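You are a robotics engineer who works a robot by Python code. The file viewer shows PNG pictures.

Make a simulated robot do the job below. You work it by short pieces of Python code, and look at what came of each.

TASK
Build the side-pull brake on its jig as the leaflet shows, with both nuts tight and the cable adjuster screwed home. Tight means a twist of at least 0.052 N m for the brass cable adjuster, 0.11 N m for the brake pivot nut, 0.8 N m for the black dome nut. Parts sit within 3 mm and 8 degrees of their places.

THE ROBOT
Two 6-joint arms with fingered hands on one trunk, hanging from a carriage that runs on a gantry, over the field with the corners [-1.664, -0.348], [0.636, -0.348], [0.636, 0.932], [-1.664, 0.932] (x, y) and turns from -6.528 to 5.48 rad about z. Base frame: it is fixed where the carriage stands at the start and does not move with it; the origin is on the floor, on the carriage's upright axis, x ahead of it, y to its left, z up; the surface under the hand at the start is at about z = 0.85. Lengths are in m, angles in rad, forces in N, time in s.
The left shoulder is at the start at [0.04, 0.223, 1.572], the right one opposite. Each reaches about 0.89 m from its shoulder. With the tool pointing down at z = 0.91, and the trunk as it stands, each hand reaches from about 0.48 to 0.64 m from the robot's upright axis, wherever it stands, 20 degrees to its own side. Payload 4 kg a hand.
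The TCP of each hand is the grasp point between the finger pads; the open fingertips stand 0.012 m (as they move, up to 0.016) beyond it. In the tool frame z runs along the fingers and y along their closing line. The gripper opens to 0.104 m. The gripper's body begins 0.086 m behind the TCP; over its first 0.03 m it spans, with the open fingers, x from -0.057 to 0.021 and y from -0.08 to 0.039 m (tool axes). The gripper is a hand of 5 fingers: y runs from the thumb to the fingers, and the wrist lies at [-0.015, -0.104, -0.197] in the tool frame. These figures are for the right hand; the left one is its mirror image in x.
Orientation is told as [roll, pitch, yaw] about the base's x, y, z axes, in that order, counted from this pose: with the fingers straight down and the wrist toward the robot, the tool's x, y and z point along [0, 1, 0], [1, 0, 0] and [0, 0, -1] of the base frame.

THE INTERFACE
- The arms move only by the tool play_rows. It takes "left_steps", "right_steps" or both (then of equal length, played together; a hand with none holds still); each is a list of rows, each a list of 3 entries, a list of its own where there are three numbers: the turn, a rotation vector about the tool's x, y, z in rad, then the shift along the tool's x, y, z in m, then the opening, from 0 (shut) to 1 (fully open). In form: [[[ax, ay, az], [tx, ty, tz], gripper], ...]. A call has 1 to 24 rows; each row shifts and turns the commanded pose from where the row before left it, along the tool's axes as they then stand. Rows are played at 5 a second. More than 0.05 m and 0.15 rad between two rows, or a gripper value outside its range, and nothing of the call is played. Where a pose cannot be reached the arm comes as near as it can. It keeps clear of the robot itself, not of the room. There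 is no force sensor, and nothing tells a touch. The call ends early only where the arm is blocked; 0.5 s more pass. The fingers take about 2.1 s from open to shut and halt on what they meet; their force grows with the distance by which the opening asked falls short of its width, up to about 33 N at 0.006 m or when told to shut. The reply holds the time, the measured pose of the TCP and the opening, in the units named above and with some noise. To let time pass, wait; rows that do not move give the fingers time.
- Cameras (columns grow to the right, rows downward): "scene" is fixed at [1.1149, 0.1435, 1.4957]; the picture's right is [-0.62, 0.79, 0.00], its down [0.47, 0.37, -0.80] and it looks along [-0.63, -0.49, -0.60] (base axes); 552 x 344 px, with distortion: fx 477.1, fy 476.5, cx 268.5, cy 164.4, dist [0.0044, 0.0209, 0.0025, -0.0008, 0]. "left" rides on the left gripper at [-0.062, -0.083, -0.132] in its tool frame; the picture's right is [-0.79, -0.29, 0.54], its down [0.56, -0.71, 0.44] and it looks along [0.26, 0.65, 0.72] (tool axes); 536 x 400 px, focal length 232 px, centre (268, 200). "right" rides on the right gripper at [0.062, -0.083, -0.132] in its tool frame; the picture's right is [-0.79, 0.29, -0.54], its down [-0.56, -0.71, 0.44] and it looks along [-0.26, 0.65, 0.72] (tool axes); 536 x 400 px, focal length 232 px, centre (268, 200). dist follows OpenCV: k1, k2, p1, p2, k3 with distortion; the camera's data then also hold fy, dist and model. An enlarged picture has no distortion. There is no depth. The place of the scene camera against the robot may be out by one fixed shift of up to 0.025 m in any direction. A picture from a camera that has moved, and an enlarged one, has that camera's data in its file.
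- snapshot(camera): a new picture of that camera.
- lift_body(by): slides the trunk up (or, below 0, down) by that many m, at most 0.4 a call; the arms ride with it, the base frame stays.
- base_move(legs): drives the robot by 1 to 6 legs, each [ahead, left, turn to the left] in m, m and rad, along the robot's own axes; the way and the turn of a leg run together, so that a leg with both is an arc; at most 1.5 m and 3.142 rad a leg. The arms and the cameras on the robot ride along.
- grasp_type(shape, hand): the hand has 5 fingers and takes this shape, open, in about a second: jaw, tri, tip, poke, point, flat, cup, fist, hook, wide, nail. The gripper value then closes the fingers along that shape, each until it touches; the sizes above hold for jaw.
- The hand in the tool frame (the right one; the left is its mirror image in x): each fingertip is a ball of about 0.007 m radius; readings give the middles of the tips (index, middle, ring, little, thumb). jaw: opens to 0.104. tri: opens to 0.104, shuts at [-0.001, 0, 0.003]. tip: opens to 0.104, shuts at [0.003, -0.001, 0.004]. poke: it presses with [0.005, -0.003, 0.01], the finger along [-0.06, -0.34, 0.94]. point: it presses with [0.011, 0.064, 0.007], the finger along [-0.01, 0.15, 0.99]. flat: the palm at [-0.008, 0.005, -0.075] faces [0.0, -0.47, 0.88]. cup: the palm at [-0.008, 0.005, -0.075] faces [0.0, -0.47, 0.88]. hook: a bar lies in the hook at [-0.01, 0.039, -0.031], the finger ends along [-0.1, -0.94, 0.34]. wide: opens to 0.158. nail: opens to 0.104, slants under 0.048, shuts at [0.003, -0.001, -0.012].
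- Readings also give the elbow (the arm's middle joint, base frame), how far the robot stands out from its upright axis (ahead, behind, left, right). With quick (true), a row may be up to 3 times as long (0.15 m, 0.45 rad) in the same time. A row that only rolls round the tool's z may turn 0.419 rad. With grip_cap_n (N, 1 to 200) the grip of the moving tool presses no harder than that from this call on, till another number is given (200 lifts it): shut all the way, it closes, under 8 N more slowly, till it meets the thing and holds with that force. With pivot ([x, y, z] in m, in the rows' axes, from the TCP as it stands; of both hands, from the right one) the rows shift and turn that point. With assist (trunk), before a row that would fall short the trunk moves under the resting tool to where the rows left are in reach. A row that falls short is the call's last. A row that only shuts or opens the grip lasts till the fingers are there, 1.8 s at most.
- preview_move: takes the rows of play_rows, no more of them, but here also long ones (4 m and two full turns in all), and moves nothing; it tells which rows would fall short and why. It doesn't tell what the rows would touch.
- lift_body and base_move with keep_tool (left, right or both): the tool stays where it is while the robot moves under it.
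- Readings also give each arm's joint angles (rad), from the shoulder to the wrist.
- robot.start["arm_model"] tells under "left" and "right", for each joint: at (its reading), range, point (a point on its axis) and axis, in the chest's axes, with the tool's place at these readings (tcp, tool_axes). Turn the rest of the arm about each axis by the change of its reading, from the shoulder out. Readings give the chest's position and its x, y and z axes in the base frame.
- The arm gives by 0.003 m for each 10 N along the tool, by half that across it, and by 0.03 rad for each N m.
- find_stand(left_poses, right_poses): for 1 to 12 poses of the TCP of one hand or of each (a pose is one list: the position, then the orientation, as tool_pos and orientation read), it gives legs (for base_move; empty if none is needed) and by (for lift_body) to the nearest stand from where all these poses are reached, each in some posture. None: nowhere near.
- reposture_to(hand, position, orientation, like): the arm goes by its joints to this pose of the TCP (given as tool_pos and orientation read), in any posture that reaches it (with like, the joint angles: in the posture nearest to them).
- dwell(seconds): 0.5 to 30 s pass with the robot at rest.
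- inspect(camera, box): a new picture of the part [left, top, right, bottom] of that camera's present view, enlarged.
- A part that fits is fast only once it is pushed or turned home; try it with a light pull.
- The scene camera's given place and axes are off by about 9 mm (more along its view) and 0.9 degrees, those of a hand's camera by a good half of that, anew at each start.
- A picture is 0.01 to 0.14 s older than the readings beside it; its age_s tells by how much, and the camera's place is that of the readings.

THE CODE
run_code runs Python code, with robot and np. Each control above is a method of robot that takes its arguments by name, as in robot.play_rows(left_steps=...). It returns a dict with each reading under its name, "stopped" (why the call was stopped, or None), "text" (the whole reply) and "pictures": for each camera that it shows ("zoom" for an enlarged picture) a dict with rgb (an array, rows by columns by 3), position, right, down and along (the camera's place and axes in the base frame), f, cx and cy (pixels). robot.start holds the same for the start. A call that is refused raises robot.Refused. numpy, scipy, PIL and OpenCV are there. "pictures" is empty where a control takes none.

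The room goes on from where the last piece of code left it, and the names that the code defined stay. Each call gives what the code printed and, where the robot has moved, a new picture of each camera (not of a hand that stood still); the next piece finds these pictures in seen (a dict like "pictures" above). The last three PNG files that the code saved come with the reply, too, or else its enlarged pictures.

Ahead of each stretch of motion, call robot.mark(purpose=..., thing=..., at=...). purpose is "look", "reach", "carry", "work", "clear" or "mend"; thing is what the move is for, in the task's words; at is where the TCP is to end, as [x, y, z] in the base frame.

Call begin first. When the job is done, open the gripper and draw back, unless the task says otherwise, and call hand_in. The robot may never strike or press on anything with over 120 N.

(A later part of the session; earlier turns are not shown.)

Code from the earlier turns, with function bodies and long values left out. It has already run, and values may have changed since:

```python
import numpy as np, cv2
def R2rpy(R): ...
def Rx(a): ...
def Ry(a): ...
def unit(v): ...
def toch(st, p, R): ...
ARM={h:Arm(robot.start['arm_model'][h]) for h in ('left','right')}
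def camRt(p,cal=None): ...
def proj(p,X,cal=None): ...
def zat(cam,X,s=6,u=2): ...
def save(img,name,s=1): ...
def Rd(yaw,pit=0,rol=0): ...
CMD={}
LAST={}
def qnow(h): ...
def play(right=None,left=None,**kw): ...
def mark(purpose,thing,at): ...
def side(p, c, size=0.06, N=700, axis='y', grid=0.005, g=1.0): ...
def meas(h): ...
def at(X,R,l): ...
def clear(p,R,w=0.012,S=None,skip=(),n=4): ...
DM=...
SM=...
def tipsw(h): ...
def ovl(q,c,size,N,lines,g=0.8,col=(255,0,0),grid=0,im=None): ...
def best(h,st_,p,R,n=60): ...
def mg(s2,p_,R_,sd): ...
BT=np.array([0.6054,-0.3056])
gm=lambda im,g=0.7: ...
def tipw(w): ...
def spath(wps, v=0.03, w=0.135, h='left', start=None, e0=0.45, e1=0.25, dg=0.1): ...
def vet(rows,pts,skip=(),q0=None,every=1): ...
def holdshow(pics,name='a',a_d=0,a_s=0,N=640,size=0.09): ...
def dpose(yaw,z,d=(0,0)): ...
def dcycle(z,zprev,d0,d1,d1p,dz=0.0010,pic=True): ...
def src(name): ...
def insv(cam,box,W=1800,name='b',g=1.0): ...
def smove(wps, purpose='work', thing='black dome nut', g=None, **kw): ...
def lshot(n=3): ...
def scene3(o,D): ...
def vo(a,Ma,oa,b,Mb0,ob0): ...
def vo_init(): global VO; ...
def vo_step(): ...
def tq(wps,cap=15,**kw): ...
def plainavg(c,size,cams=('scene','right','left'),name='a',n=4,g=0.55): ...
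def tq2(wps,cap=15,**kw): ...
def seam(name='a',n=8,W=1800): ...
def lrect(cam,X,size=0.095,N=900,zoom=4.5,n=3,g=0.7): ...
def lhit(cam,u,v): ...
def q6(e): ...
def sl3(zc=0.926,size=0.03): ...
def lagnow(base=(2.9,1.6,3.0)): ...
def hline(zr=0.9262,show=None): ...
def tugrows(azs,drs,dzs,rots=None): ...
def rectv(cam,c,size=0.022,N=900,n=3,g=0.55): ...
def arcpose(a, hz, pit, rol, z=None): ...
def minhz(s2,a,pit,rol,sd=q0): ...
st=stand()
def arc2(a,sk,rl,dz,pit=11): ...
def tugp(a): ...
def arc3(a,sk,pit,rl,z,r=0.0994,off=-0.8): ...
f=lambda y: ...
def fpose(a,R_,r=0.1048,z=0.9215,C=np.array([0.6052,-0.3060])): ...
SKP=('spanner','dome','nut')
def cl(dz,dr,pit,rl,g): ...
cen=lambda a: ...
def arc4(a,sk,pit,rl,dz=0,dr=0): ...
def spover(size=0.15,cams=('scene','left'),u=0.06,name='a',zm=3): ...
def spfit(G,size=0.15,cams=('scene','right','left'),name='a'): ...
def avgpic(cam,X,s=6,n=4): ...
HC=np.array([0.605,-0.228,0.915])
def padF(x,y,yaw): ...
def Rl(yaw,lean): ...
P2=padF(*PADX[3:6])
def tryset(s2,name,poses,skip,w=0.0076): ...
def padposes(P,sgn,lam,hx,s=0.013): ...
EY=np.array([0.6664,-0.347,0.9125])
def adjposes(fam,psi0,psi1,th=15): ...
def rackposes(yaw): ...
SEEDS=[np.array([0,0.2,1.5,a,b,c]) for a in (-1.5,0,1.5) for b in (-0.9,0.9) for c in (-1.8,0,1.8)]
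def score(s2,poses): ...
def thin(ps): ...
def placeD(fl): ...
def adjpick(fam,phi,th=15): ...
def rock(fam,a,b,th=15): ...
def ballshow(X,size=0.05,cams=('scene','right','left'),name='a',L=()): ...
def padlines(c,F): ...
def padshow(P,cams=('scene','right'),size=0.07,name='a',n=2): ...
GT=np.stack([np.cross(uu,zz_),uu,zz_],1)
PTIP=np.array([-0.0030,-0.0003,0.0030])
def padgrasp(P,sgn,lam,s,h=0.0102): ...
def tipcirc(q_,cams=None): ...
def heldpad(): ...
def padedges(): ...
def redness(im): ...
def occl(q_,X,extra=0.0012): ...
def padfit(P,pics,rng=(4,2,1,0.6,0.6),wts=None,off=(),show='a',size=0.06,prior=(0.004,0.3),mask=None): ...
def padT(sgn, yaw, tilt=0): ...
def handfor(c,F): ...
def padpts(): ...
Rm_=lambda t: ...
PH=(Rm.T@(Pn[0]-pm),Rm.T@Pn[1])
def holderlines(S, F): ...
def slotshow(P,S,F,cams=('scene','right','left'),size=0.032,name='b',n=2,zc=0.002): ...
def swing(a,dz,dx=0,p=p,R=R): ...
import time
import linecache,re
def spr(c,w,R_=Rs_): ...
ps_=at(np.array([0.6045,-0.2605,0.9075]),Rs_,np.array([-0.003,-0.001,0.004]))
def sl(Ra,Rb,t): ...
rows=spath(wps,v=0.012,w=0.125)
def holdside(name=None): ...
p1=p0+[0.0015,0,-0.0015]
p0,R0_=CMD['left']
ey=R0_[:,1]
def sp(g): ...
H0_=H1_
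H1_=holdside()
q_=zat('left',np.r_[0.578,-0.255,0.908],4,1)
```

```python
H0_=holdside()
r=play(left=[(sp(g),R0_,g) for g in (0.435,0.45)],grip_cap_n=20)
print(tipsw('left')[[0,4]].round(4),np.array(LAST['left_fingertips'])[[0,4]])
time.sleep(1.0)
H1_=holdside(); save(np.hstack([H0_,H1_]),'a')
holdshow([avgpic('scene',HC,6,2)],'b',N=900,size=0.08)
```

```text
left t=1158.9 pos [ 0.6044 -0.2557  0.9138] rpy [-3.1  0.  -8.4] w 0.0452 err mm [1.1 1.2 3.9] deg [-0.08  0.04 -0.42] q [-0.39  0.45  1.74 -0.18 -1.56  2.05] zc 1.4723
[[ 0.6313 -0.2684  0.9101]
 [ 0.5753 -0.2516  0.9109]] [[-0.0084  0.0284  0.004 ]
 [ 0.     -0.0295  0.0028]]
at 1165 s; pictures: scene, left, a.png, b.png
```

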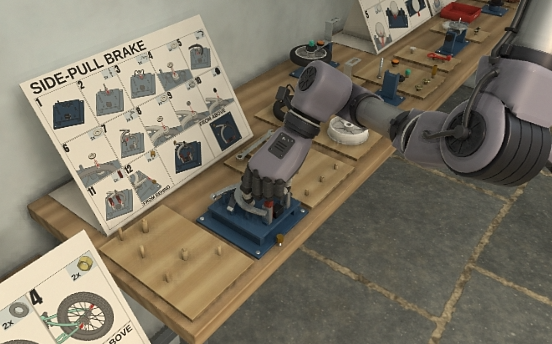

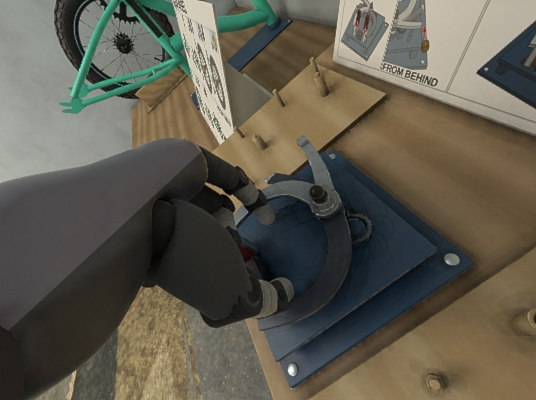

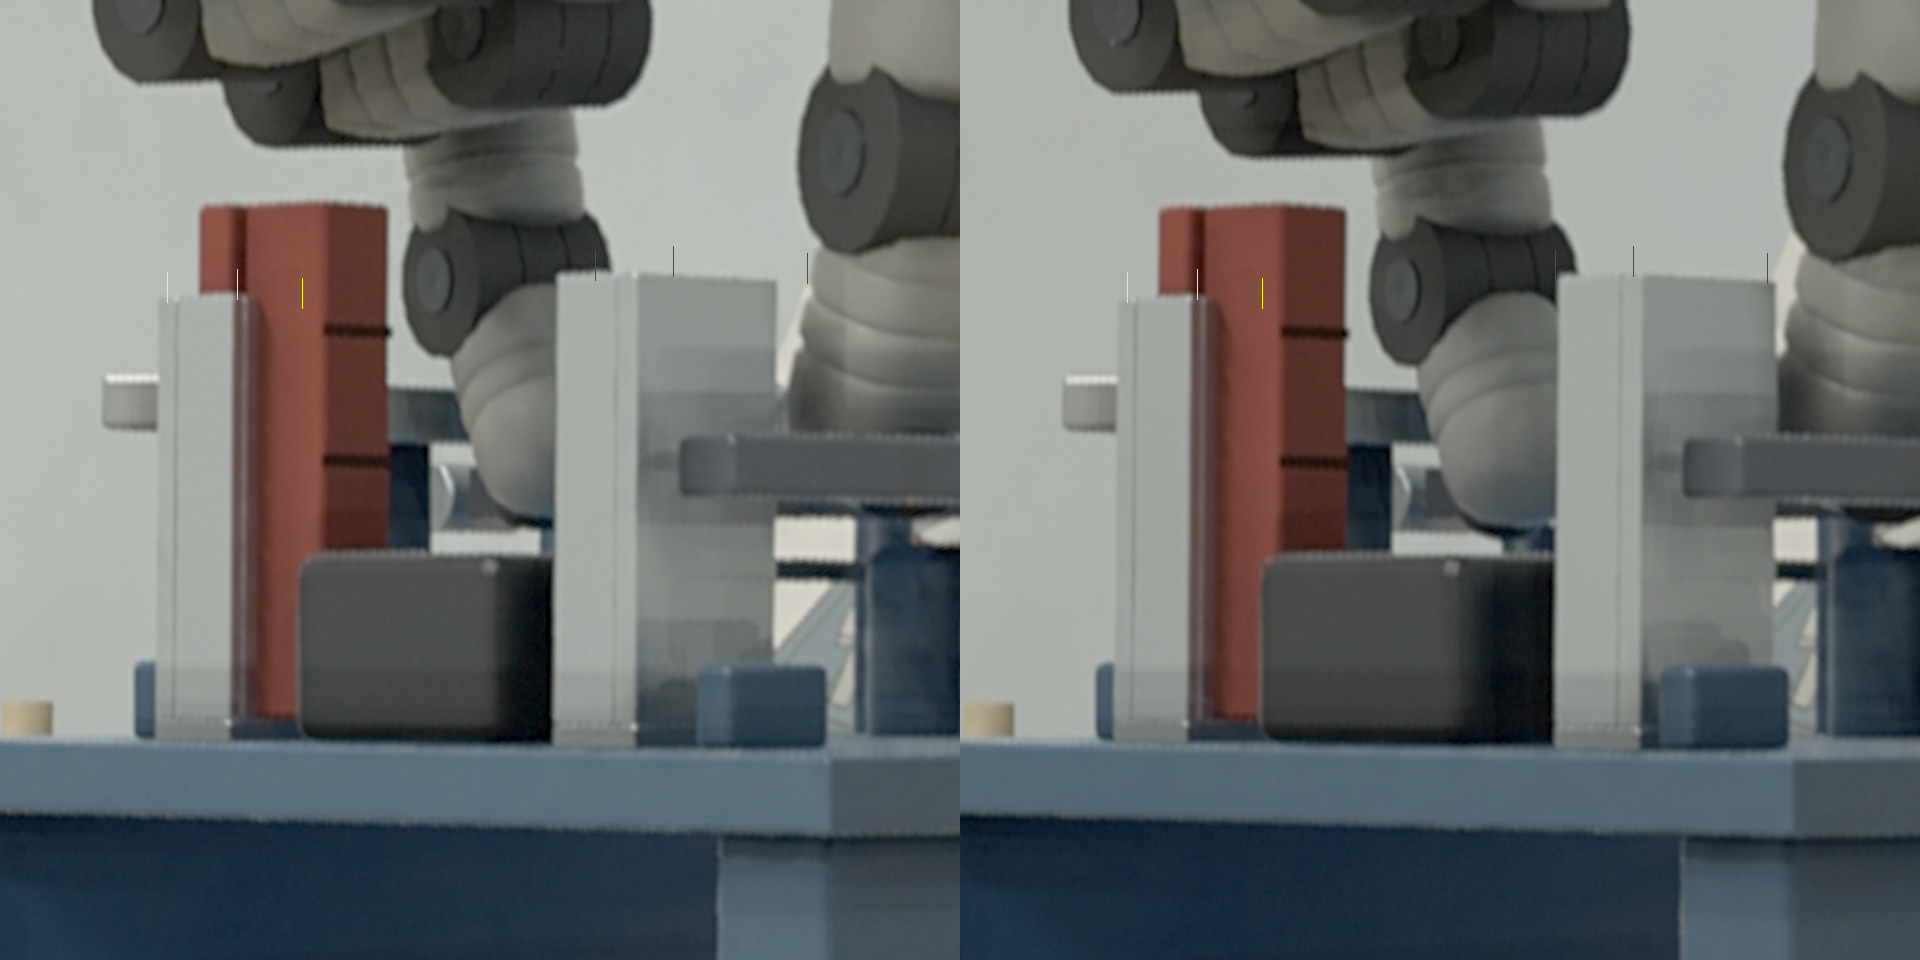

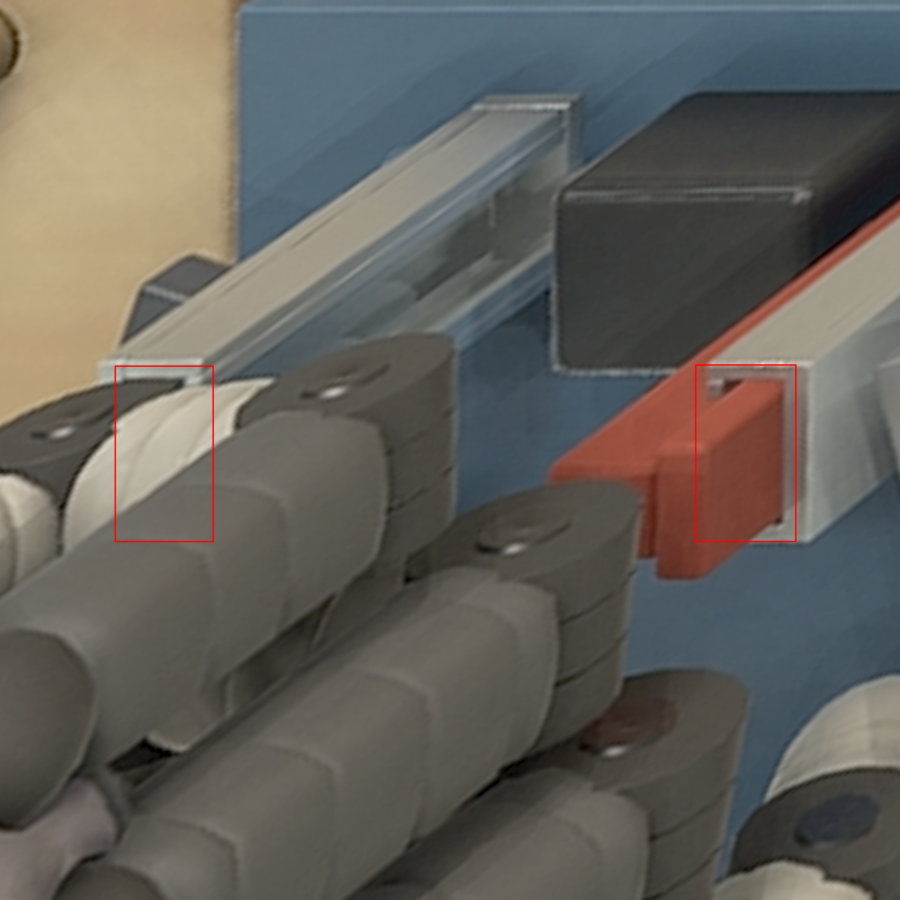

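```python
print(GT.round(3),PTIP,PH[0].round(4),PH[1].round(3),sep='\n')
print(P2)
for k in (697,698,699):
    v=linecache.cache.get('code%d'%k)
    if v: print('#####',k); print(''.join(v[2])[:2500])
print(src('placeD'))
```

```text
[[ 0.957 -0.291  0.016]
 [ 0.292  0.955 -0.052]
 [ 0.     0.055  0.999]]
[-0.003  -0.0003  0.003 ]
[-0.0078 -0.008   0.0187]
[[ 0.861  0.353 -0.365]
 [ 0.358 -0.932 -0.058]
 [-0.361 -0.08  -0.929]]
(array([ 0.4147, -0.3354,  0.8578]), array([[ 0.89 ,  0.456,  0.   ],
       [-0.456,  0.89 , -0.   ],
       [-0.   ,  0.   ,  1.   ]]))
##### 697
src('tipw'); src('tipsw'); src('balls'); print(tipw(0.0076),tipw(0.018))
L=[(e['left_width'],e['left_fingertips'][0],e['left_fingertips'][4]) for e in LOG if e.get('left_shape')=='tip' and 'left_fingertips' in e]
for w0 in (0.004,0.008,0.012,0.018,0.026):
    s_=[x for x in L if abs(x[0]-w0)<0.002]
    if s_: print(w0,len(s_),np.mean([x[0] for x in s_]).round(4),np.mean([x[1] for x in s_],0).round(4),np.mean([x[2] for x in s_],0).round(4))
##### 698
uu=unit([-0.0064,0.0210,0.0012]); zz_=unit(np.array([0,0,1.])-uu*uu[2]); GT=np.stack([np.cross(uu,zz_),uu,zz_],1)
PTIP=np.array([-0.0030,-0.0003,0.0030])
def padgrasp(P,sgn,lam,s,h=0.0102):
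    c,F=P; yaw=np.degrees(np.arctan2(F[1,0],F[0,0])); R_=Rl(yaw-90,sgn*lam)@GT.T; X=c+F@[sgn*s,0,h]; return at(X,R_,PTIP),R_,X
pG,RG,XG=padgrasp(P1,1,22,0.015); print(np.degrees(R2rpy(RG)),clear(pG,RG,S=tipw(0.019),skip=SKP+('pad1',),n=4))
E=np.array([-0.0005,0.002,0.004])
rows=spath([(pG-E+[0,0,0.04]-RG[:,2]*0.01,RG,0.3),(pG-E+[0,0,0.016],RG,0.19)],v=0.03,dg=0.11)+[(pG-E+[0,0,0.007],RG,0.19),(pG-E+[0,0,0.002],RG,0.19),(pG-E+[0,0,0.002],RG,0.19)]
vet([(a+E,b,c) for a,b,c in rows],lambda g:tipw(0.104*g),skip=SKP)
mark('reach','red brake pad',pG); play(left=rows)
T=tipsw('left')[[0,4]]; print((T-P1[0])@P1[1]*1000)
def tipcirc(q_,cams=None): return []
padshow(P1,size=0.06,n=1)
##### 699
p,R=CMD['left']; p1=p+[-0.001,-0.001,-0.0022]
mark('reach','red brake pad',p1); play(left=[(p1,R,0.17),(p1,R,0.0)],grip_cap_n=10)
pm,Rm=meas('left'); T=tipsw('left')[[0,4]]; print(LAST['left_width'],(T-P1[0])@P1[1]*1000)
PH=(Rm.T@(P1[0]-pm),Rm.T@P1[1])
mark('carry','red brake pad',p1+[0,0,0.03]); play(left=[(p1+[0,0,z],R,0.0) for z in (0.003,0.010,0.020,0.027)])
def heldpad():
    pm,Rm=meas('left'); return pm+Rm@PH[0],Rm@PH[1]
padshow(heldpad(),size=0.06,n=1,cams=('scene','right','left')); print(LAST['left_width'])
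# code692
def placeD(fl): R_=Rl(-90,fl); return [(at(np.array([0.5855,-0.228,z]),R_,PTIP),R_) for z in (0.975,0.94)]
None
at 1165 s; pictures: none, as the robot has not moved
```

```python
uu=unit([-0.34,0.935,0.075]); zz_=unit(np.array([0,0,1.])-uu*uu[2]); GT=np.stack([np.cross(uu,zz_),uu,zz_],1)
SD=np.array([0.5773,-0.2283,0.921]); FD=padT(-1,0); print(FD.round(2))
def placeposes(lam,s=0.0165,h=0.0105):
    pG,RG,XG=padgrasp(P2,-1,lam,s,h); ph=(RG.T@(P2[0]-pG),RG.T@P2[1]); R_=FD@ph[1].T
    return pG,RG,[(SD+[0,0,0.02185+dz]-R_@ph[0],R_) for dz in (0.02,0.003,-0.026)]
for lam in (30,35,40,45,50):
    pG,RG,pl=placeposes(lam)
    b=[x for x in best('left',st,pG,RG,n=10) if x[1][4]<0]
    print(lam,'pick',b[0][0] if b else None,b[0][1].round(2) if b else None,clear(pG,RG,S=tipw(0.019),skip=SKP+('pad2',),n=3))
    print('    place',clear(*pl[2],S=tipw(0.0076),skip=SKP,n=3),np.degrees(R2rpy(pl[0][1])).round(0))
    for s2 in ((0.25,0.16,-100),(0.25,0.198,-100),(0.25,0.25,-100),(0.25,0.198,-90),(0.20,0.18,-90),(0.30,0.198,-105),(0.33,0.198,-116),(0.40,0.198,-116)):
        s3=(s2[0],s2[1],np.radians(s2[2]),1.474); b=best('left',s3,*pl[1],n=6)
        print('      ',s2,score(s3,pl),[(x[0],x[1].round(1).tolist()) for x in b[:2]])
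```

```text
[[ 0.  0.  1.]
 [ 0.  1.  0.]
 [-1.  0.  0.]]
30 pick 0.2 [-0.23  0.03  1.36 -1.14 -0.63  0.96] [(-0.9, 'discpeg', 0), (0.8, 'boards', 15), (8.1, 'table', 15)]
    place [(-6.6, 'holderL', 44), (-6.4, 'silver', 42), (-4.5, 'pad1', 44)] [-59.  15. -76.]
       (0.25, 0.16, -100) 0.42 [(0.5, [-0.6, 1.0, 1.6, 2.4, -0.4, -0.2]), (0.43, [-0.6, 0.8, 1.3, -0.7, 0.6, 2.6])]
       (0.25, 0.198, -100) 0.41 [(0.67, [-0.5, 0.9, 1.6, 2.1, -0.5, 0.0]), (0.32, [-0.4, 0.7, 1.2, -0.8, 0.7, 2.7])]
       (0.25, 0.25, -100) 0.56 [(0.86, [-0.3, 0.8, 1.5, 1.9, -0.6, 0.2]), (0.23, [-0.2, 0.7, 1.1, -1.0, 0.8, 2.8])]
       (0.25, 0.198, -90) 0.75 [(0.85, [-0.2, 0.7, 1.6, 1.6, -0.8, 0.3]), (0.14, [-0.1, 0.6, 1.1, -1.3, 0.9, 2.9])]
       (0.2, 0.18, -90) 0.75 [(0.94, [-0.2, 0.8, 1.5, 1.8, -0.8, 0.1]), (0.26, [-0.2, 0.7, 1.0, -1.1, 0.9, 2.7])]
       (0.3, 0.198, -105) 0.36 [(0.52, [-0.6, 1.0, 1.8, 2.1, -0.3, 0.1]), (0.37, [-0.6, 0.7, 1.4, -0.7, 0.5, 2.6])]
       (0.33, 0.198, -116) -1.0 [(0.28, [-0.9, 0.7, 1.7, 0.0, 0.3, 2.0]), (0.07, [-0.9, 1.1, 1.6, -2.8, -0.3, -1.1])]
       (0.4, 0.198, -116) 0.14 [(0.39, [-0.8, 0.6, 1.7, -0.5, 0.2, 2.4]), (0.35, [-0.8, 0.6, 1.9, 0.8, -0.1, 1.2])]
35 pick 0.19 [-0.22  0.02  1.3  -1.31 -0.65  1.06] [(-0.8, 'discpeg', 0), (0.6, 'boards', 15), (7.9, 'table', 15)]
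    place [(-4.0, 'holderL', 42), (-3.8, 'pad1', 44), (-2.4, 'silver', 42)] [-54.  14. -75.]
       (0.25, 0.16, -100) 0.4 [(0.49, [-0.7, 1.0, 1.8, 2.1, -0.3, 0.0]), (0.4, [-0.6, 0.8, 1.4, -0.8, 0.5, 2.6])]
       (0.25, 0.198, -100) 0.32 [(0.63, [-0.5, 0.9, 1.7, 1.8, -0.4, 0.3]), (0.27, [-0.5, 0.8, 1.3, -0.9, 0.6, 2.7])]
       (0.25, 0.25, -100) 0.51 [(0.83, [-0.3, 0.8, 1.6, 1.6, -0.5, 0.3]), (0.17, [-0.3, 0.7, 1.2, -1.1, 0.7, 2.8])]
       (0.25, 0.198, -90) 0.73 [(0.84, [-0.2, 0.7, 1.6, 1.4, -0.7, 0.4]), (0.08, [-0.2, 0.6, 1.2, -1.3, 0.8, 2.9])]
       (0.2, 0.18, -90) 0.69 [(0.9, [-0.3, 0.8, 1.6, 1.7, -0.7, 0.2]), (0.22, [-0.2, 0.7, 1.1, -1.2, 0.8, 2.8])]
       (0.3, 0.198, -105) 0.29 [(0.49, [-0.7, 0.9, 1.8, 1.4, -0.2, 0.6]), (0.3, [-0.6, 0.7, 1.5, -0.8, 0.4, 2.7])]
       (0.33, 0.198, -116) -1.0 [(0.25, [-0.9, 1.1, 1.6, -2.6, -0.3, -1.3]), (0.18, [-1.0, 1.1, 1.9, 1.8, 0.2, 0.4])]
       (0.4, 0.198, -116) 0.14 [(0.37, [-0.8, 0.6, 1.7, -0.7, 0.1, 2.6]), (0.35, [-0.8, 0.6, 1.9, 0.4, -0.2, 1.4])]
40 pick 0.19 [-0.2   0.01  1.25 -1.46 -0.68  1.14] [(-0.7, 'discpeg', 0), (0.5, 'boards', 15), (7.8, 'table', 15)]
    place [(-2.6, 'pad1', 44), (-1.3, 'holderL', 42), (0.4, 'silver', 51)] [-49.  12. -74.]
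       (0.25, 0.16, -100) 0.34 [(0.44, [-0.7, 1.0, 1.9, 1.5, -0.2, 0.5]), (0.34, [-0.6, 0.8, 1.5, -0.8, 0.4, 2.7])]
       (0.25, 0.198, -100) 0.3 [(0.59, [-0.6, 0.9, 1.8, 1.4, -0.4, 0.5]), (0.2, [-0.5, 0.8, 1.4, -1.0, 0.5, 2.8])]
       (0.25, 0.25, -100) 0.5 [(0.8, [-0.3, 0.8, 1.7, 1.4, -0.5, 0.5]), (0.09, [-0.3, 0.8, 1.2, -1.2, 0.6, 2.9])]
       (0.25, 0.198, -90) 0.74 [(0.8, [-0.2, 0.6, 1.7, 1.2, -0.7, 0.4]), (0.01, [-0.2, 0.7, 1.3, -1.4, 0.7, 3.0])]
       (0.2, 0.18, -90) 0.65 [(0.87, [-0.3, 0.8, 1.6, 1.5, -0.7, 0.3]), (0.16, [-0.2, 0.7, 1.2, -1.3, 0.8, 2.8])]
       (0.3, 0.198, -105) 0.23 [(0.47, [-0.7, 0.8, 1.9, 1.0, -0.3, 0.9]), (0.18, [-0.6, 0.8, 1.5, -1.0, 0.3, 2.8])]
       (0.33, 0.198, -116) 0.07 [(0.22, [-0.9, 1.1, 1.6, -2.4, -0.2, -1.6]), (0.17, [-1.0, 1.2, 2.0, 2.2, 0.3, 0.1])]
       (0.4, 0.198, -116) 0.23 [(0.36, [-0.8, 0.9, 1.7, -2.3, 0.0, -1.9]), (0.35, [-0.8, 0.6, 1.9, 0.2, -0.2, 1.5])]
45 pick 0.18 [-0.19  0.    1.19 -1.59 -0.73  1.21] [(-0.5, 'discpeg', 0), (0.4, 'boards', 15), (7.7, 'table', 15)]
    place [(0.5, 'pad1', 44), (2.6, 'holderL', 42), (4.2, 'silver', 51)] [-44.  11. -73.]
       (0.25, 0.16, -100) 0.24 [(0.43, [-0.7, 0.9, 1.9, 1.0, -0.3, 0.9]), (0.24, [-0.7, 0.9, 1.5, -1.0, 0.3, 2.8])]
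       (0.25, 0.198, -100) 0.34 [(0.58, [-0.6, 0.9, 1.8, 1.1, -0.4, 0.8]), (0.08, [-0.5, 0.8, 1.4, -1.2, 0.4, 2.9])]
       (0.25, 0.25, -100) 0.52 [(0.79, [-0.4, 0.8, 1.7, 1.2, -0.5, 0.6])]
       (0.25, 0.198, -90) 0.7 [(0.75, [-0.3, 0.6, 1.8, 1.1, -0.8, 0.5])]
       (0.2, 0.18, -90) 0.64 [(0.81, [-0.3, 0.8, 1.7, 1.3, -0.7, 0.4]), (0.09, [-0.3, 0.8, 1.3, -1.4, 0.7, 2.9])]
       (0.3, 0.198, -105) 0.29 [(0.47, [-0.7, 0.8, 1.9, 0.7, -0.3, 1.1])]
       (0.33, 0.198, -116) 0.08 [(0.2, [-1.0, 1.1, 1.6, -2.0, -0.2, -2.0]), (0.16, [-1.0, 1.2, 2.0, 2.5, 0.3, -0.2])]
       (0.4, 0.198, -116) 0.31 [(0.36, [-0.8, 0.6, 2.0, 0.1, -0.3, 1.6])]
50 pick 0.17 [-0.17 -0.    1.12 -1.72 -0.78  1.28] [(-0.4, 'discpeg', 0), (0.3, 'boards', 15), (7.6, 'table', 15)]
    place [(3.3, 'pad1', 42), (5.5, 'holderR', 15), (6.7, 'holderL', 42)] [-39.  10. -72.]
       (0.25, 0.16, -100) 0.27 [(0.42, [-0.7, 0.9, 1.9, 0.7, -0.3, 1.0]), (0.05, [-0.7, 0.9, 1.6, -1.2, 0.2, 3.0])]
       (0.25, 0.198, -100) 0.4 [(0.57, [-0.6, 0.8, 1.9, 0.9, -0.4, 0.9])]
       (0.25, 0.25, -100) 0.56 [(0.76, [-0.4, 0.8, 1.8, 1.0, -0.6, 0.8])]
       (0.25, 0.198, -90) 0.66 [(0.71, [-0.3, 0.6, 1.8, 0.9, -0.8, 0.6])]
       (0.2, 0.18, -90) 0.66 [(0.76, [-0.3, 0.8, 1.8, 1.1, -0.7, 0.5])]
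       (0.3, 0.198, -105) 0.38 [(0.47, [-0.7, 0.8, 1.9, 0.5, -0.4, 1.2]), (0.11, [-0.7, 0.9, 1.6, -1.5, 0.2, -2.9])]
       (0.33, 0.198, -116) 0.05 [(0.18, [-1.0, 1.1, 1.7, -1.6, -0.1, -2.6]), (0.17, [-1.0, 1.3, 2.0, 2.7, 0.4, -0.4])]
       (0.4, 0.198, -116) 0.34 [(0.37, [-0.8, 0.5, 2.0, 0.1, -0.4, 1.6])]
at 1165 s; pictures: none, as the robot has not moved
```

```python
t0=time.time()
pG,RG,pl=placeposes(45)
T4={'D':pl,'p-30':adjpick(0,-30),'p0':adjpick(0,0),'p30':adjpick(0,30),'k-60':rock(0,-60,-10),'k-45':rock(0,-45,15),'r-20':rackposes(-20)}
for s2 in [(x,y,h,z) for z in (1.474,1.40) for (x,y) in ((0.246,0.198),(0.25,0.15),(0.33,0.198),(0.33,0.15),(0.42,0.198)) for h in (-105,-98,-90)]:
    s3=(s2[0],s2[1],np.radians(s2[2]),s2[3]); print(s2,{k:score(s3,v) for k,v in T4.items()})
print(time.time()-t0)
```

```text
(0.246, 0.198, -105, 1.474) {'D': 0.21, 'p-30': 0.47, 'p0': 0.42, 'p30': 0.23, 'k-60': -1.0, 'k-45': -1.0, 'r-20': 0.52}
(0.246, 0.198, -98, 1.474) {'D': 0.42, 'p-30': 0.45, 'p0': 0.4, 'p30': 0.17, 'k-60': -1.0, 'k-45': -1.0, 'r-20': 0.39}
(0.246, 0.198, -90, 1.474) {'D': 0.7, 'p-30': 0.35, 'p0': 0.37, 'p30': 0.12, 'k-60': -1.0, 'k-45': -1.0, 'r-20': 0.25}
(0.25, 0.15, -105, 1.474) {'D': -1.0, 'p-30': 0.38, 'p0': 0.39, 'p30': 0.19, 'k-60': -1.0, 'k-45': -0.24, 'r-20': 0.52}
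(0.25, 0.15, -98, 1.474) {'D': 0.26, 'p-30': 0.43, 'p0': 0.39, 'p30': 0.15, 'k-60': -1.0, 'k-45': -1.0, 'r-20': 0.39}
(0.25, 0.15, -90, 1.474) {'D': 0.59, 'p-30': 0.4, 'p0': 0.37, 'p30': 0.12, 'k-60': -1.0, 'k-45': -1.0, 'r-20': 0.25}
(0.33, 0.198, -105, 1.474) {'D': 0.41, 'p-30': 0.38, 'p0': 0.26, 'p30': 0.06, 'k-60': -1.0, 'k-45': -1.0, 'r-20': 0.33}
(0.33, 0.198, -98, 1.474) {'D': 0.53, 'p-30': 0.3, 'p0': 0.24, 'p30': 0.02, 'k-60': -1.0, 'k-45': -1.0, 'r-20': 0.21}
(0.33, 0.198, -90, 1.474) {'D': 0.51, 'p-30': 0.24, 'p0': 0.2, 'p30': -1.0, 'k-60': -1.0, 'k-45': -1.0, 'r-20': 0.08}
(0.33, 0.15, -105, 1.474) {'D': 0.31, 'p-30': 0.37, 'p0': 0.24, 'p30': 0.03, 'k-60': -1.0, 'k-45': -1.0, 'r-20': 0.32}
(0.33, 0.15, -98, 1.474) {'D': 0.45, 'p-30': 0.29, 'p0': 0.23, 'p30': 0.01, 'k-60': -1.0, 'k-45': -1.0, 'r-20': 0.2}
(0.33, 0.15, -90, 1.474) {'D': 0.48, 'p-30': 0.24, 'p0': 0.21, 'p30': -1.0, 'k-60': -1.0, 'k-45': -1.0, 'r-20': 0.06}
(0.42, 0.198, -105, 1.474) {'D': 0.44, 'p-30': 0.36, 'p0': 0.08, 'p30': -1.0, 'k-60': -1.0, 'k-45': -1.0, 'r-20': 0.13}
(0.42, 0.198, -98, 1.474) {'D': 0.35, 'p-30': 0.2, 'p0': 0.05, 'p30': -1.0, 'k-60': -1.0, 'k-45': -1.0, 'r-20': 0.1}
(0.42, 0.198, -90, 1.474) {'D': 0.22, 'p-30': 0.04, 'p0': 0.01, 'p30': -1.0, 'k-60': -1.0, 'k-45': -1.0, 'r-20': 0.11}
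(0.246, 0.198, -105, 1.4) {'D': -1.0, 'p-30': 0.31, 'p0': 0.42, 'p30': 0.26, 'k-60': -1.0, 'k-45': 0.13, 'r-20': 0.35}
(0.246, 0.198, -98, 1.4) {'D': 0.1, 'p-30': 0.44, 'p0': 0.44, 'p30': 0.18, 'k-60': -1.0, 'k-45': -1.0, 'r-20': 0.38}
(0.246, 0.198, -90, 1.4) {'D': 0.5, 'p-30': 0.3, 'p0': 0.36, 'p30': 0.08, 'k-60': -1.0, 'k-45': -1.0, 'r-20': 0.26}
(0.25, 0.15, -105, 1.4) {'D': -1.0, 'p-30': 0.2, 'p0': 0.34, 'p30': 0.21, 'k-60': 0.02, 'k-45': 0.09, 'r-20': 0.32}
(0.25, 0.15, -98, 1.4) {'D': -1.0, 'p-30': 0.32, 'p0': 0.42, 'p30': 0.14, 'k-60': 0.06, 'k-45': 0.12, 'r-20': 0.34}
(0.25, 0.15, -90, 1.4) {'D': 0.4, 'p-30': 0.38, 'p0': 0.37, 'p30': 0.09, 'k-60': -1.0, 'k-45': 0.01, 'r-20': 0.26}
(0.33, 0.198, -105, 1.4) {'D': 0.2, 'p-30': 0.37, 'p0': 0.26, 'p30': 0.02, 'k-60': -1.0, 'k-45': 0.05, 'r-20': 0.28}
(0.33, 0.198, -98, 1.4) {'D': 0.35, 'p-30': 0.48, 'p0': 0.23, 'p30': -1.0, 'k-60': -1.0, 'k-45': -1.0, 'r-20': 0.22}
(0.33, 0.198, -90, 1.4) {'D': 0.38, 'p-30': 0.27, 'p0': 0.17, 'p30': -1.0, 'k-60': -1.0, 'k-45': -1.0, 'r-20': 0.06}
(0.33, 0.15, -105, 1.4) {'D': -1.0, 'p-30': 0.26, 'p0': 0.24, 'p30': -1.0, 'k-60': -0.13, 'k-45': -1.0, 'r-20': 0.25}
(0.33, 0.15, -98, 1.4) {'D': 0.27, 'p-30': 0.36, 'p0': 0.23, 'p30': -1.0, 'k-60': -1.0, 'k-45': 0.05, 'r-20': 0.2}
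(0.33, 0.15, -90, 1.4) {'D': 0.28, 'p-30': 0.29, 'p0': 0.19, 'p30': -1.0, 'k-60': -1.0, 'k-45': -1.0, 'r-20': 0.04}
(0.42, 0.198, -105, 1.4) {'D': 0.35, 'p-30': 0.39, 'p0': 0.03, 'p30': -1.0, 'k-60': -1.0, 'k-45': -0.14, 'r-20': 0.12}
(0.42, 0.198, -98, 1.4) {'D': 0.52, 'p-30': 0.37, 'p0': -1.0, 'p30': -1.0, 'k-60': -1.0, 'k-45': -1.0, 'r-20': 0.1}
(0.42, 0.198, -90, 1.4) {'D': 0.41, 'p-30': 0.19, 'p0': -1.0, 'p30': -1.0, 'k-60': -1.0, 'k-45': -1.0, 'r-20': 0.1}
13.358155488967896
at 1165 s; pictures: none, as the robot has not moved
```

```python
t0=time.time()
def Rrock(fam,th,psi): return Ry(np.radians(psi))@Rx(np.radians(th))@Rd(fam)
PS=np.arange(-100,101,10)
for fam in (0,180):
    for th in (-20,-10,0,10):
        print(fam,th,'clear',[int(clear(at(EY,Rrock(fam,th,x),PTIP),Rrock(fam,th,x),S=tipw(0.016),skip=('dome','nut'),n=1)[0][0]) for x in PS])
def span(s2,fam,th):
    bst=(0,None)
    for x0 in (-30,20):
        R_=Rrock(fam,th,x0); pc,Rc=toch(s2,at(EY,R_,PTIP),R_); sols=[]
        for sd in SEEDS[::2]:
            q,e=ARM['left'].ik(pc,Rc,sd,it=25)
            if e<1e-4 and ARM['left'].margin(q)>0.12 and not any(np.abs(q-x).max()<0.05 for x in sols): sols.append(q)
        for q0 in sols:
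            ends=[]
            for sg in (-1,1):
                q=q0; x=x0
                while abs(x+sg*10)<=100:
                    R_=Rrock(fam,th,x+sg*10); a,q1=mg(s2,at(EY,R_,PTIP),R_,q)
                    if a<0.12 or np.abs(q1-q).max()>0.6: break
                    q=q1; x+=sg*10
                ends.append(x)
            if ends[1]-ends[0]>bst[0]: bst=(ends[1]-ends[0],ends,'+' if q0[4]>0 else '-')
    return bst[1:]
for s2 in [(0.246,0.198,-95,1.474),(0.33,0.198,-98,1.474),(0.42,0.198,-100,1.474),(0.42,0.198,-100,1.40),(0.50,0.2,-105,1.45),(0.42,0.198,-116,1.45),(0.55,0.2,-120,1.45)]:
    s3=(s2[0],s2[1],np.radians(s2[2]),s2[3]); print(s2,'D',score(s3,pl))
    for fam in (0,180):
        print('   ',fam,[(th,span(s3,fam,th),[score(s3,adjpick(fam,ph,th)) for ph in (-30,0,30)]) for th in (-15,0)])
print(time.time()-t0)
```

```text
0 -20 clear [-44, -53, -58, -30, -4, -4, -3, 1, 2, 3, 4, 6, 6, 7, 8, 9, 9, 10, 7, 0, 0]
0 -10 clear [-44, -53, -56, -39, -3, 3, 3, 4, 5, 5, 6, 6, 7, 8, 8, 9, 9, 10, 9, 6, 0]
0 0 clear [-42, -53, -55, -31, 0, 7, 7, 7, 7, 7, 7, 7, 7, 8, 8, 9, 10, 10, 8, 4, -7]
0 10 clear [-42, -53, -55, -28, -2, 6, 8, 8, 7, 7, 7, 7, 7, 8, 8, 9, 10, 10, 8, 1, 0]
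180 -20 clear [-14, -12, -10, -6, -6, -6, -5, 0, 1, 3, 5, 6, 7, 8, 9, 9, 6, -20, -55, -53, -42]
180 -10 clear [-10, -12, -6, 0, 4, 4, 4, 4, 5, 5, 6, 7, 8, 8, 9, 9, 9, -16, -54, -53, -42]
180 0 clear [-6, -11, -6, 1, 7, 8, 7, 7, 7, 7, 7, 7, 8, 8, 8, 9, 9, -17, -54, -53, -42]
180 10 clear [-2, -2, 0, 3, 8, 10, 9, 8, 8, 8, 8, 8, 8, 8, 9, 9, 10, -18, -56, -53, -43]
(0.246, 0.198, -95, 1.474) D 0.56
    0 [(-15, ([-40, 60], '-'), [-1.0, -1.0, -1.0]), (0, ([-30, 50], '-'), [-1.0, 0.24, 0.12])]
    180 [(-15, ([-80, 0], '-'), [-1.0, -1.0, -1.0]), (0, ([-70, -20], '-'), [-1.0, -1.0, 0.34])]
(0.33, 0.198, -98, 1.474) D 0.53
    0 [(-15, ([-40, 80], '-'), [-1.0, -1.0, -1.0]), (0, ([-30, 70], '-'), [0.27, 0.22, -1.0])]
    180 [(-15, ([-70, 20], '-'), [-1.0, -1.0, -0.02]), (0, ([-70, 0], '-'), [-1.0, 0.34, 0.19])]
(0.42, 0.198, -100, 1.474) D 0.39
    0 [(-15, ([10, 90], '-'), [-1.0, -1.0, -1.0]), (0, ([10, 80], '-'), [0.12, 0.1, -1.0])]
    180 [(-15, ([-40, 30], '-'), [-1.0, -1.0, 0.06]), (0, ([-50, 20], '-'), [0.45, 0.3, 0.03])]
(0.42, 0.198, -100, 1.4) D 0.5
    0 [(-15, ([20, 100], '-'), [0.13, 0.11, -1.0]), (0, ([10, 100], '-'), [0.24, 0.07, -1.0])]
    180 [(-15, ([-40, 50], '-'), [0.24, 0.3, 0.02]), (0, ([-40, 30], '-'), [0.56, 0.34, -1.0])]
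(0.5, 0.2, -105, 1.45) D 0.3
    0 [(-15, (None,), [-1.0, -1.0, -1.0]), (0, ([20, 100], '-'), [0.18, -1.0, -1.0])]
    180 [(-15, ([-30, 40], '-'), [0.25, 0.17, -1.0]), (0, ([-40, 30], '-'), [0.43, 0.17, -1.0])]
(0.42, 0.198, -116, 1.45) D 0.32
    0 [(-15, ([-50, 100], '-'), [-1.0, -1.0, -1.0]), (0, ([-40, 90], '-'), [0.37, 0.13, -1.0])]
    180 [(-15, ([-100, 40], '-'), [-1.0, 0.28, 0.09]), (0, ([-90, 30], '-'), [0.42, 0.32, 0.2])]
(0.55, 0.2, -120, 1.45) D 0.21
    0 [(-15, ([0, 100], '-'), [-1.0, -1.0, -1.0]), (0, ([-10, 100], '-'), [0.16, -1.0, -1.0])]
    180 [(-15, ([-50, 50], '-'), [0.12, 0.11, 0.07]), (0, ([-70, 50], '-'), [0.38, 0.09, 0.08])]
8.918375015258789
at 1165 s; pictures: none, as the robot has not moved
```

```python
t0=time.time()
print(src('ride')); print(meas('right')[0],np.degrees(R2rpy(meas('right')[1])),qnow('right').round(2))
for s2 in [(x,y,h,z) for z in (1.474,1.42) for x in (0.38,0.43) for y in (0.198,0.25) for h in (-116,-108)]:
    s3=(s2[0],s2[1],np.radians(s2[2]),s2[3]); pc,Rc=toch(s3,*meas('right')); q,e=ARM['right'].ik(pc,Rc,qnow('right'),it=60)
    print(s2,'D',score(s3,pl),span(s3,180,-3),[score(s3,adjpick(180,ph,-3)) for ph in (-30,-15,0)],'rack',score(s3,rackposes(-20)),score(s3,rackposes(-150)),'right',round(e,4),round(float(ARM['right'].margin(q)),2))
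print(time.time()-t0)
```

```text
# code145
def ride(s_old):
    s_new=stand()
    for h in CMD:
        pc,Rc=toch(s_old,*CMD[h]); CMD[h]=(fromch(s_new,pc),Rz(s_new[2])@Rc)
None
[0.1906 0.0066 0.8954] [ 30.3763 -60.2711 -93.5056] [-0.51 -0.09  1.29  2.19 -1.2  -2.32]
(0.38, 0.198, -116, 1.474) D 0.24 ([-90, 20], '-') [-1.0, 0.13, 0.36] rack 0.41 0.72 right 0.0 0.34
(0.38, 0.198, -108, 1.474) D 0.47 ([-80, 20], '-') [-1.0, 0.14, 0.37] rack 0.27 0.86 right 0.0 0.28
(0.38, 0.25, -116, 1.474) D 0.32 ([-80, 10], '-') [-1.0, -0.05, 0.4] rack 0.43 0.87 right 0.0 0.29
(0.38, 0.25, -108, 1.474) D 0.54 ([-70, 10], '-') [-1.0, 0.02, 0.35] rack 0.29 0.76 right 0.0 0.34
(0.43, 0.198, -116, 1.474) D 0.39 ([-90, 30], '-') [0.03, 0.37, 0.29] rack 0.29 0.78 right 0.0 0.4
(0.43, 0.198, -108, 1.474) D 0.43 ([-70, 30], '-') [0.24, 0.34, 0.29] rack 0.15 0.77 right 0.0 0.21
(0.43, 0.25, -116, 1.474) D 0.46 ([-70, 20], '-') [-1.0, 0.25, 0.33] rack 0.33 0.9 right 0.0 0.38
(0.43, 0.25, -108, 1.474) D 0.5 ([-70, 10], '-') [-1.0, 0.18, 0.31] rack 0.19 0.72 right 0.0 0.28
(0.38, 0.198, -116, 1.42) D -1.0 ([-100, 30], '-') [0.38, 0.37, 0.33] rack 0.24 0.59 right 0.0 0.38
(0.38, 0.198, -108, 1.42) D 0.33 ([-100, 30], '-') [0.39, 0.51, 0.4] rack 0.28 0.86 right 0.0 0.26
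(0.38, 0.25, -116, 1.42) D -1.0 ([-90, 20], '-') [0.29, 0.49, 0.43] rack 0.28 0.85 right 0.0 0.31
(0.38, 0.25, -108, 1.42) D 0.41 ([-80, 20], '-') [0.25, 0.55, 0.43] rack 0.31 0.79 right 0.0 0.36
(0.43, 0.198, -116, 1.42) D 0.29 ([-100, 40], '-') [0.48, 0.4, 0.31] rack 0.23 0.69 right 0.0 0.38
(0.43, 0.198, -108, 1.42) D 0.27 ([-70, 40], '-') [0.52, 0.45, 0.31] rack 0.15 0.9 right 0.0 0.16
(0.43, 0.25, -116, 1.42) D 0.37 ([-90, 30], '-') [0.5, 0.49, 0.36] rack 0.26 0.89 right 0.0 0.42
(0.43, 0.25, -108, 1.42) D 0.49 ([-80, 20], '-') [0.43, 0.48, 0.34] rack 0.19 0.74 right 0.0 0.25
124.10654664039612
at 1173 s; pictures: none, as the robot has not moved
```

```python
p0,R0_=CMD['left']
pG,RG,XG=padgrasp(P2,-1,44,0.0170,0.0105); E=np.array([0.000,0.002,0.004])
wps=[(p0+[0.002,0,0.001],R0_,0.30),(p0+[0.002,0,0.022],R0_,0.24),(p0+[-0.02,-0.004,0.052],sl(R0_,RG,0.12),0.2),(np.array([0.47,-0.305,0.955]),sl(R0_,RG,0.65),0.17),(pG-E+[0,0,0.04],RG,0.16),(pG-E+[0,0,0.018],RG,0.16)]
rows=spath(wps,v=0.028,w=0.13,dg=0.1); rows+=[rows[-1]]
q_=vet([(a+E,b,c) for a,b,c in rows],lambda g:tipw(g*0.104),skip=SKP)
print(clear(pG,RG,S=tipw(0.016),skip=SKP+('pad2',),n=4))
```

```text
20 rows, step [0.026 0.129] min margin 0.15 q end [-0.21 -0.01  1.28 -1.51 -0.73  1.11]
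  clear [(-2.9, 'darkarm'), (2.5, 'darkarm'), (11.6, 'holderR'), (29.5, 'dometop'), (32.7, 'dometop'), (35.0, 'dometop'), (42.1, 'dometop'), (51.0, 'darkarm'), (61.2, 'darkarm'), (73.3, 'darkarm'), (71.4, 'tube2'), (71.3, 'peg5'), (68.3, 'peg5'), (64.9, 'peg5'), (61.9, 'discpeg'), (48.5, 'discpeg'), (28.6, 'pad2'), (14.1, 'discpeg'), (7.7, 'discpeg'), (7.7, 'discpeg')]
[(0.1, 'discpeg', 0), (0.8, 'boards', 15), (8.1, 'table', 15), (43.9, 'peg5', 15)]
at 1173 s; pictures: none, as the robot has not moved
```

```python
pre=[(p0+[0.001,0,0],R0_,0.38),(p0+[0.002,0,0.0005],R0_,0.31)]
rows=pre+spath(wps[1:],v=0.028,w=0.13,dg=0.1,start=pre[-1]); rows+=[rows[-1]]
q_=vet([(a+E,b,c) for a,b,c in rows],lambda g:tipw(g*0.104),skip=SKP,every=2)
mark('reach','second red brake pad',pG)
r=play(left=rows,grip_cap_n=10)
T=tipsw('left')[[0,4]]; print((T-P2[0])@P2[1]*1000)
print(src('padshow'))
padshow(P2,size=0.07,n=1,cams=('scene','right','left'))
holdshow([avgpic('scene',HC,6,3)],'b',N=1000,size=0.08)
```

```text
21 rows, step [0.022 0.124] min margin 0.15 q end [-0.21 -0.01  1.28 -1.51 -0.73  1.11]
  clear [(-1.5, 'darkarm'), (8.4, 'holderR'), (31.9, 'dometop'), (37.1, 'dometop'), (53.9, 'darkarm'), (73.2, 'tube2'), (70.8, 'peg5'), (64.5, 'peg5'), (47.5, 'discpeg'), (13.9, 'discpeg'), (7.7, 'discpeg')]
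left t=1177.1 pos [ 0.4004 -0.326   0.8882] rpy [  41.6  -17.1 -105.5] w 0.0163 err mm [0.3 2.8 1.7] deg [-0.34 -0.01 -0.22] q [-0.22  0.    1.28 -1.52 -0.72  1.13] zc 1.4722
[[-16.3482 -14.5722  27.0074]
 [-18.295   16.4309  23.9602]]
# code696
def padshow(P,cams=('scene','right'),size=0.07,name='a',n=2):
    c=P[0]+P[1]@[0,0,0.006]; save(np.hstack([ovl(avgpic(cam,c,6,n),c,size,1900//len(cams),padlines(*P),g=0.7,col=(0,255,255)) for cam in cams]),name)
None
at 1177 s; pictures: scene, left, a.png, b.png
```

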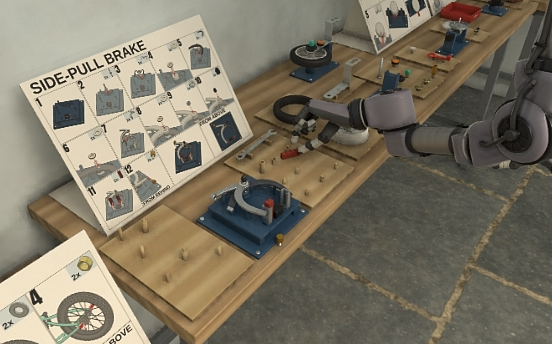

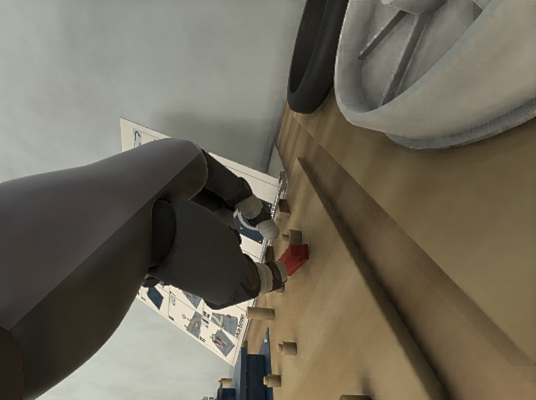

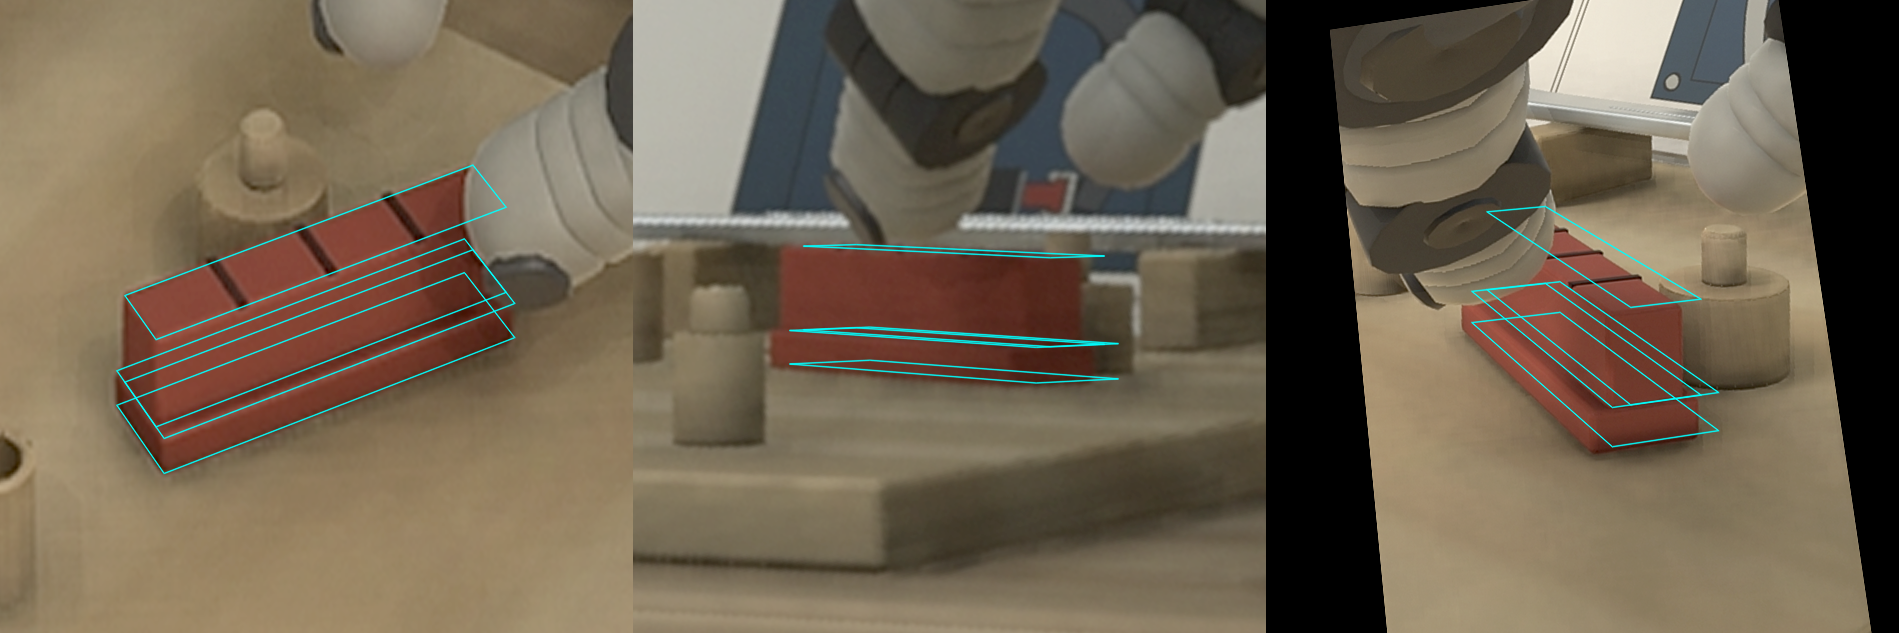

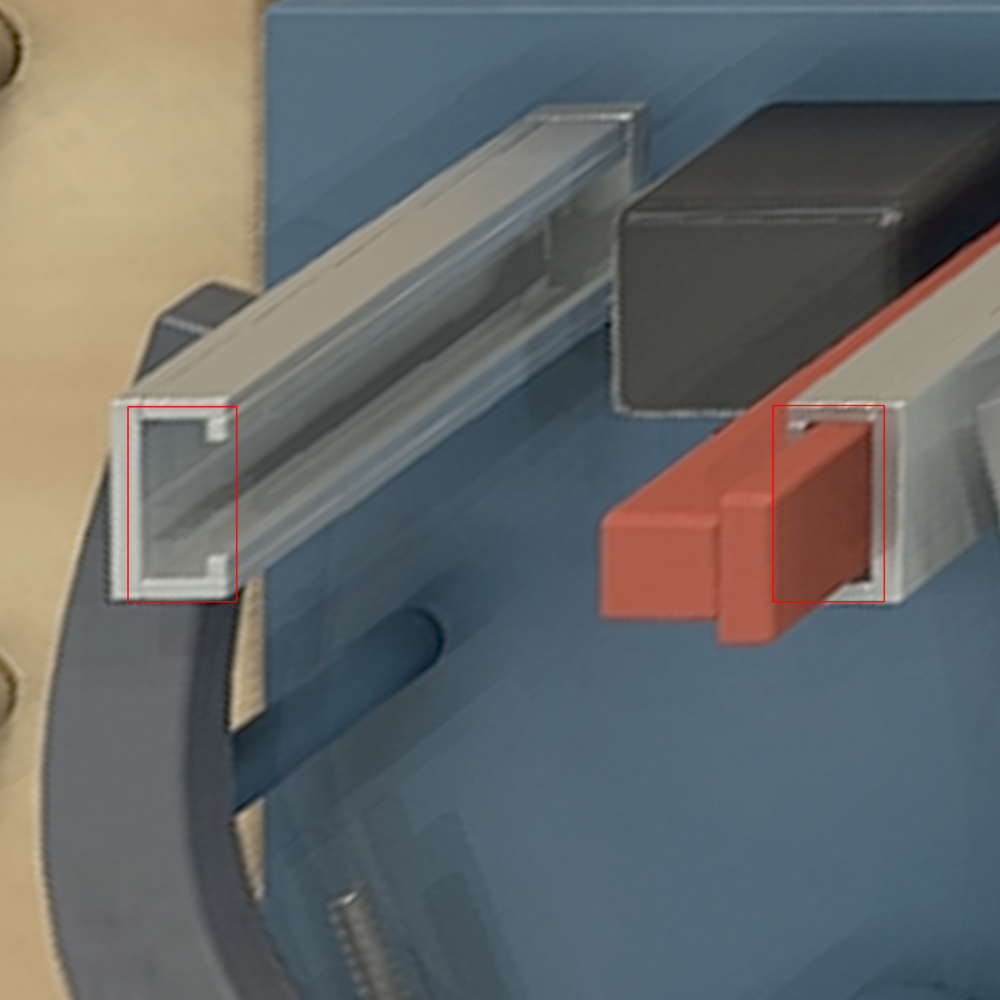

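```python
def tipshow(c,size=0.07,cams=('scene','right','left'),extra=[],name='a',rad=(0.0065,0.0077),d=np.zeros(3)):
    T=tipsw('left')[[0,4]]+d; ims=[]
    for cam in cams:
        q_=zat(cam,c,6 if cam!='left' else 4,2); o=camRt(q_)[1]; L=list(extra)
        for t,r_ in zip(T,rad):
            v=unit(t-o); a=unit(np.cross(v,[0,0,1.])); b=np.cross(v,a); th=np.linspace(0,2*np.pi,40); L.append(t+r_*(np.cos(th)[:,None]*a+np.sin(th)[:,None]*b))
        ims.append(ovl(q_,c,size,1900//len(cams),L,g=0.7,col=(0,255,255)))
    save(np.hstack(ims),name)
tipshow(XG+[0,0,0.008],0.06,extra=padlines(*P2))
```

```text
at 1177 s; pictures: a.png
```

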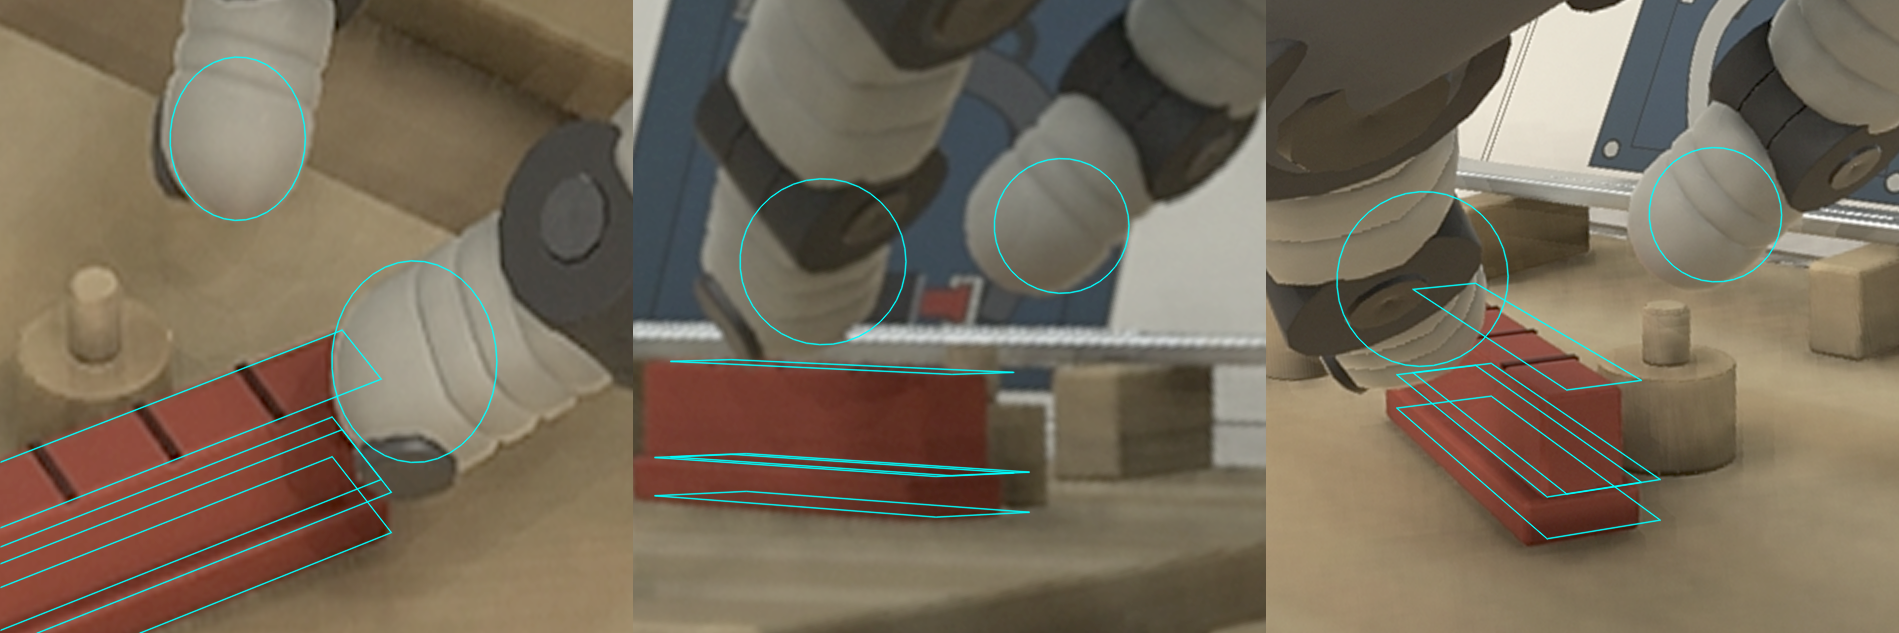

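```python
p0,R0_=CMD['left']; p1=p0+[0,0,-0.0152]
mark('reach','second red brake pad',p1)
r=play(left=[(p0+[0,0,-0.004],R0_,0.16),(p0+[0,0,-0.010],R0_,0.16),(p0+[0,0,-0.014],R0_,0.15),(p1,R0_,0.14)])
T=tipsw('left')[[0,4]]; print((T-P2[0])@P2[1]*1000)
tipshow(XG,0.05,extra=padlines(*P2))
```

```text
left t=1178.2 pos [ 0.3991 -0.3262  0.8734] rpy [  41.6  -17.1 -105.5] w 0.0143 err mm [-1.   2.6  2.2] deg [-0.35 -0.01 -0.2 ] q [-0.2   0.01  1.22 -1.57 -0.72  1.2 ] zc 1.4723
[[-16.7544 -15.3888  11.9622]
 [-19.2052  14.0533   9.0271]]
at 1178 s; pictures: scene, left, a.png
```

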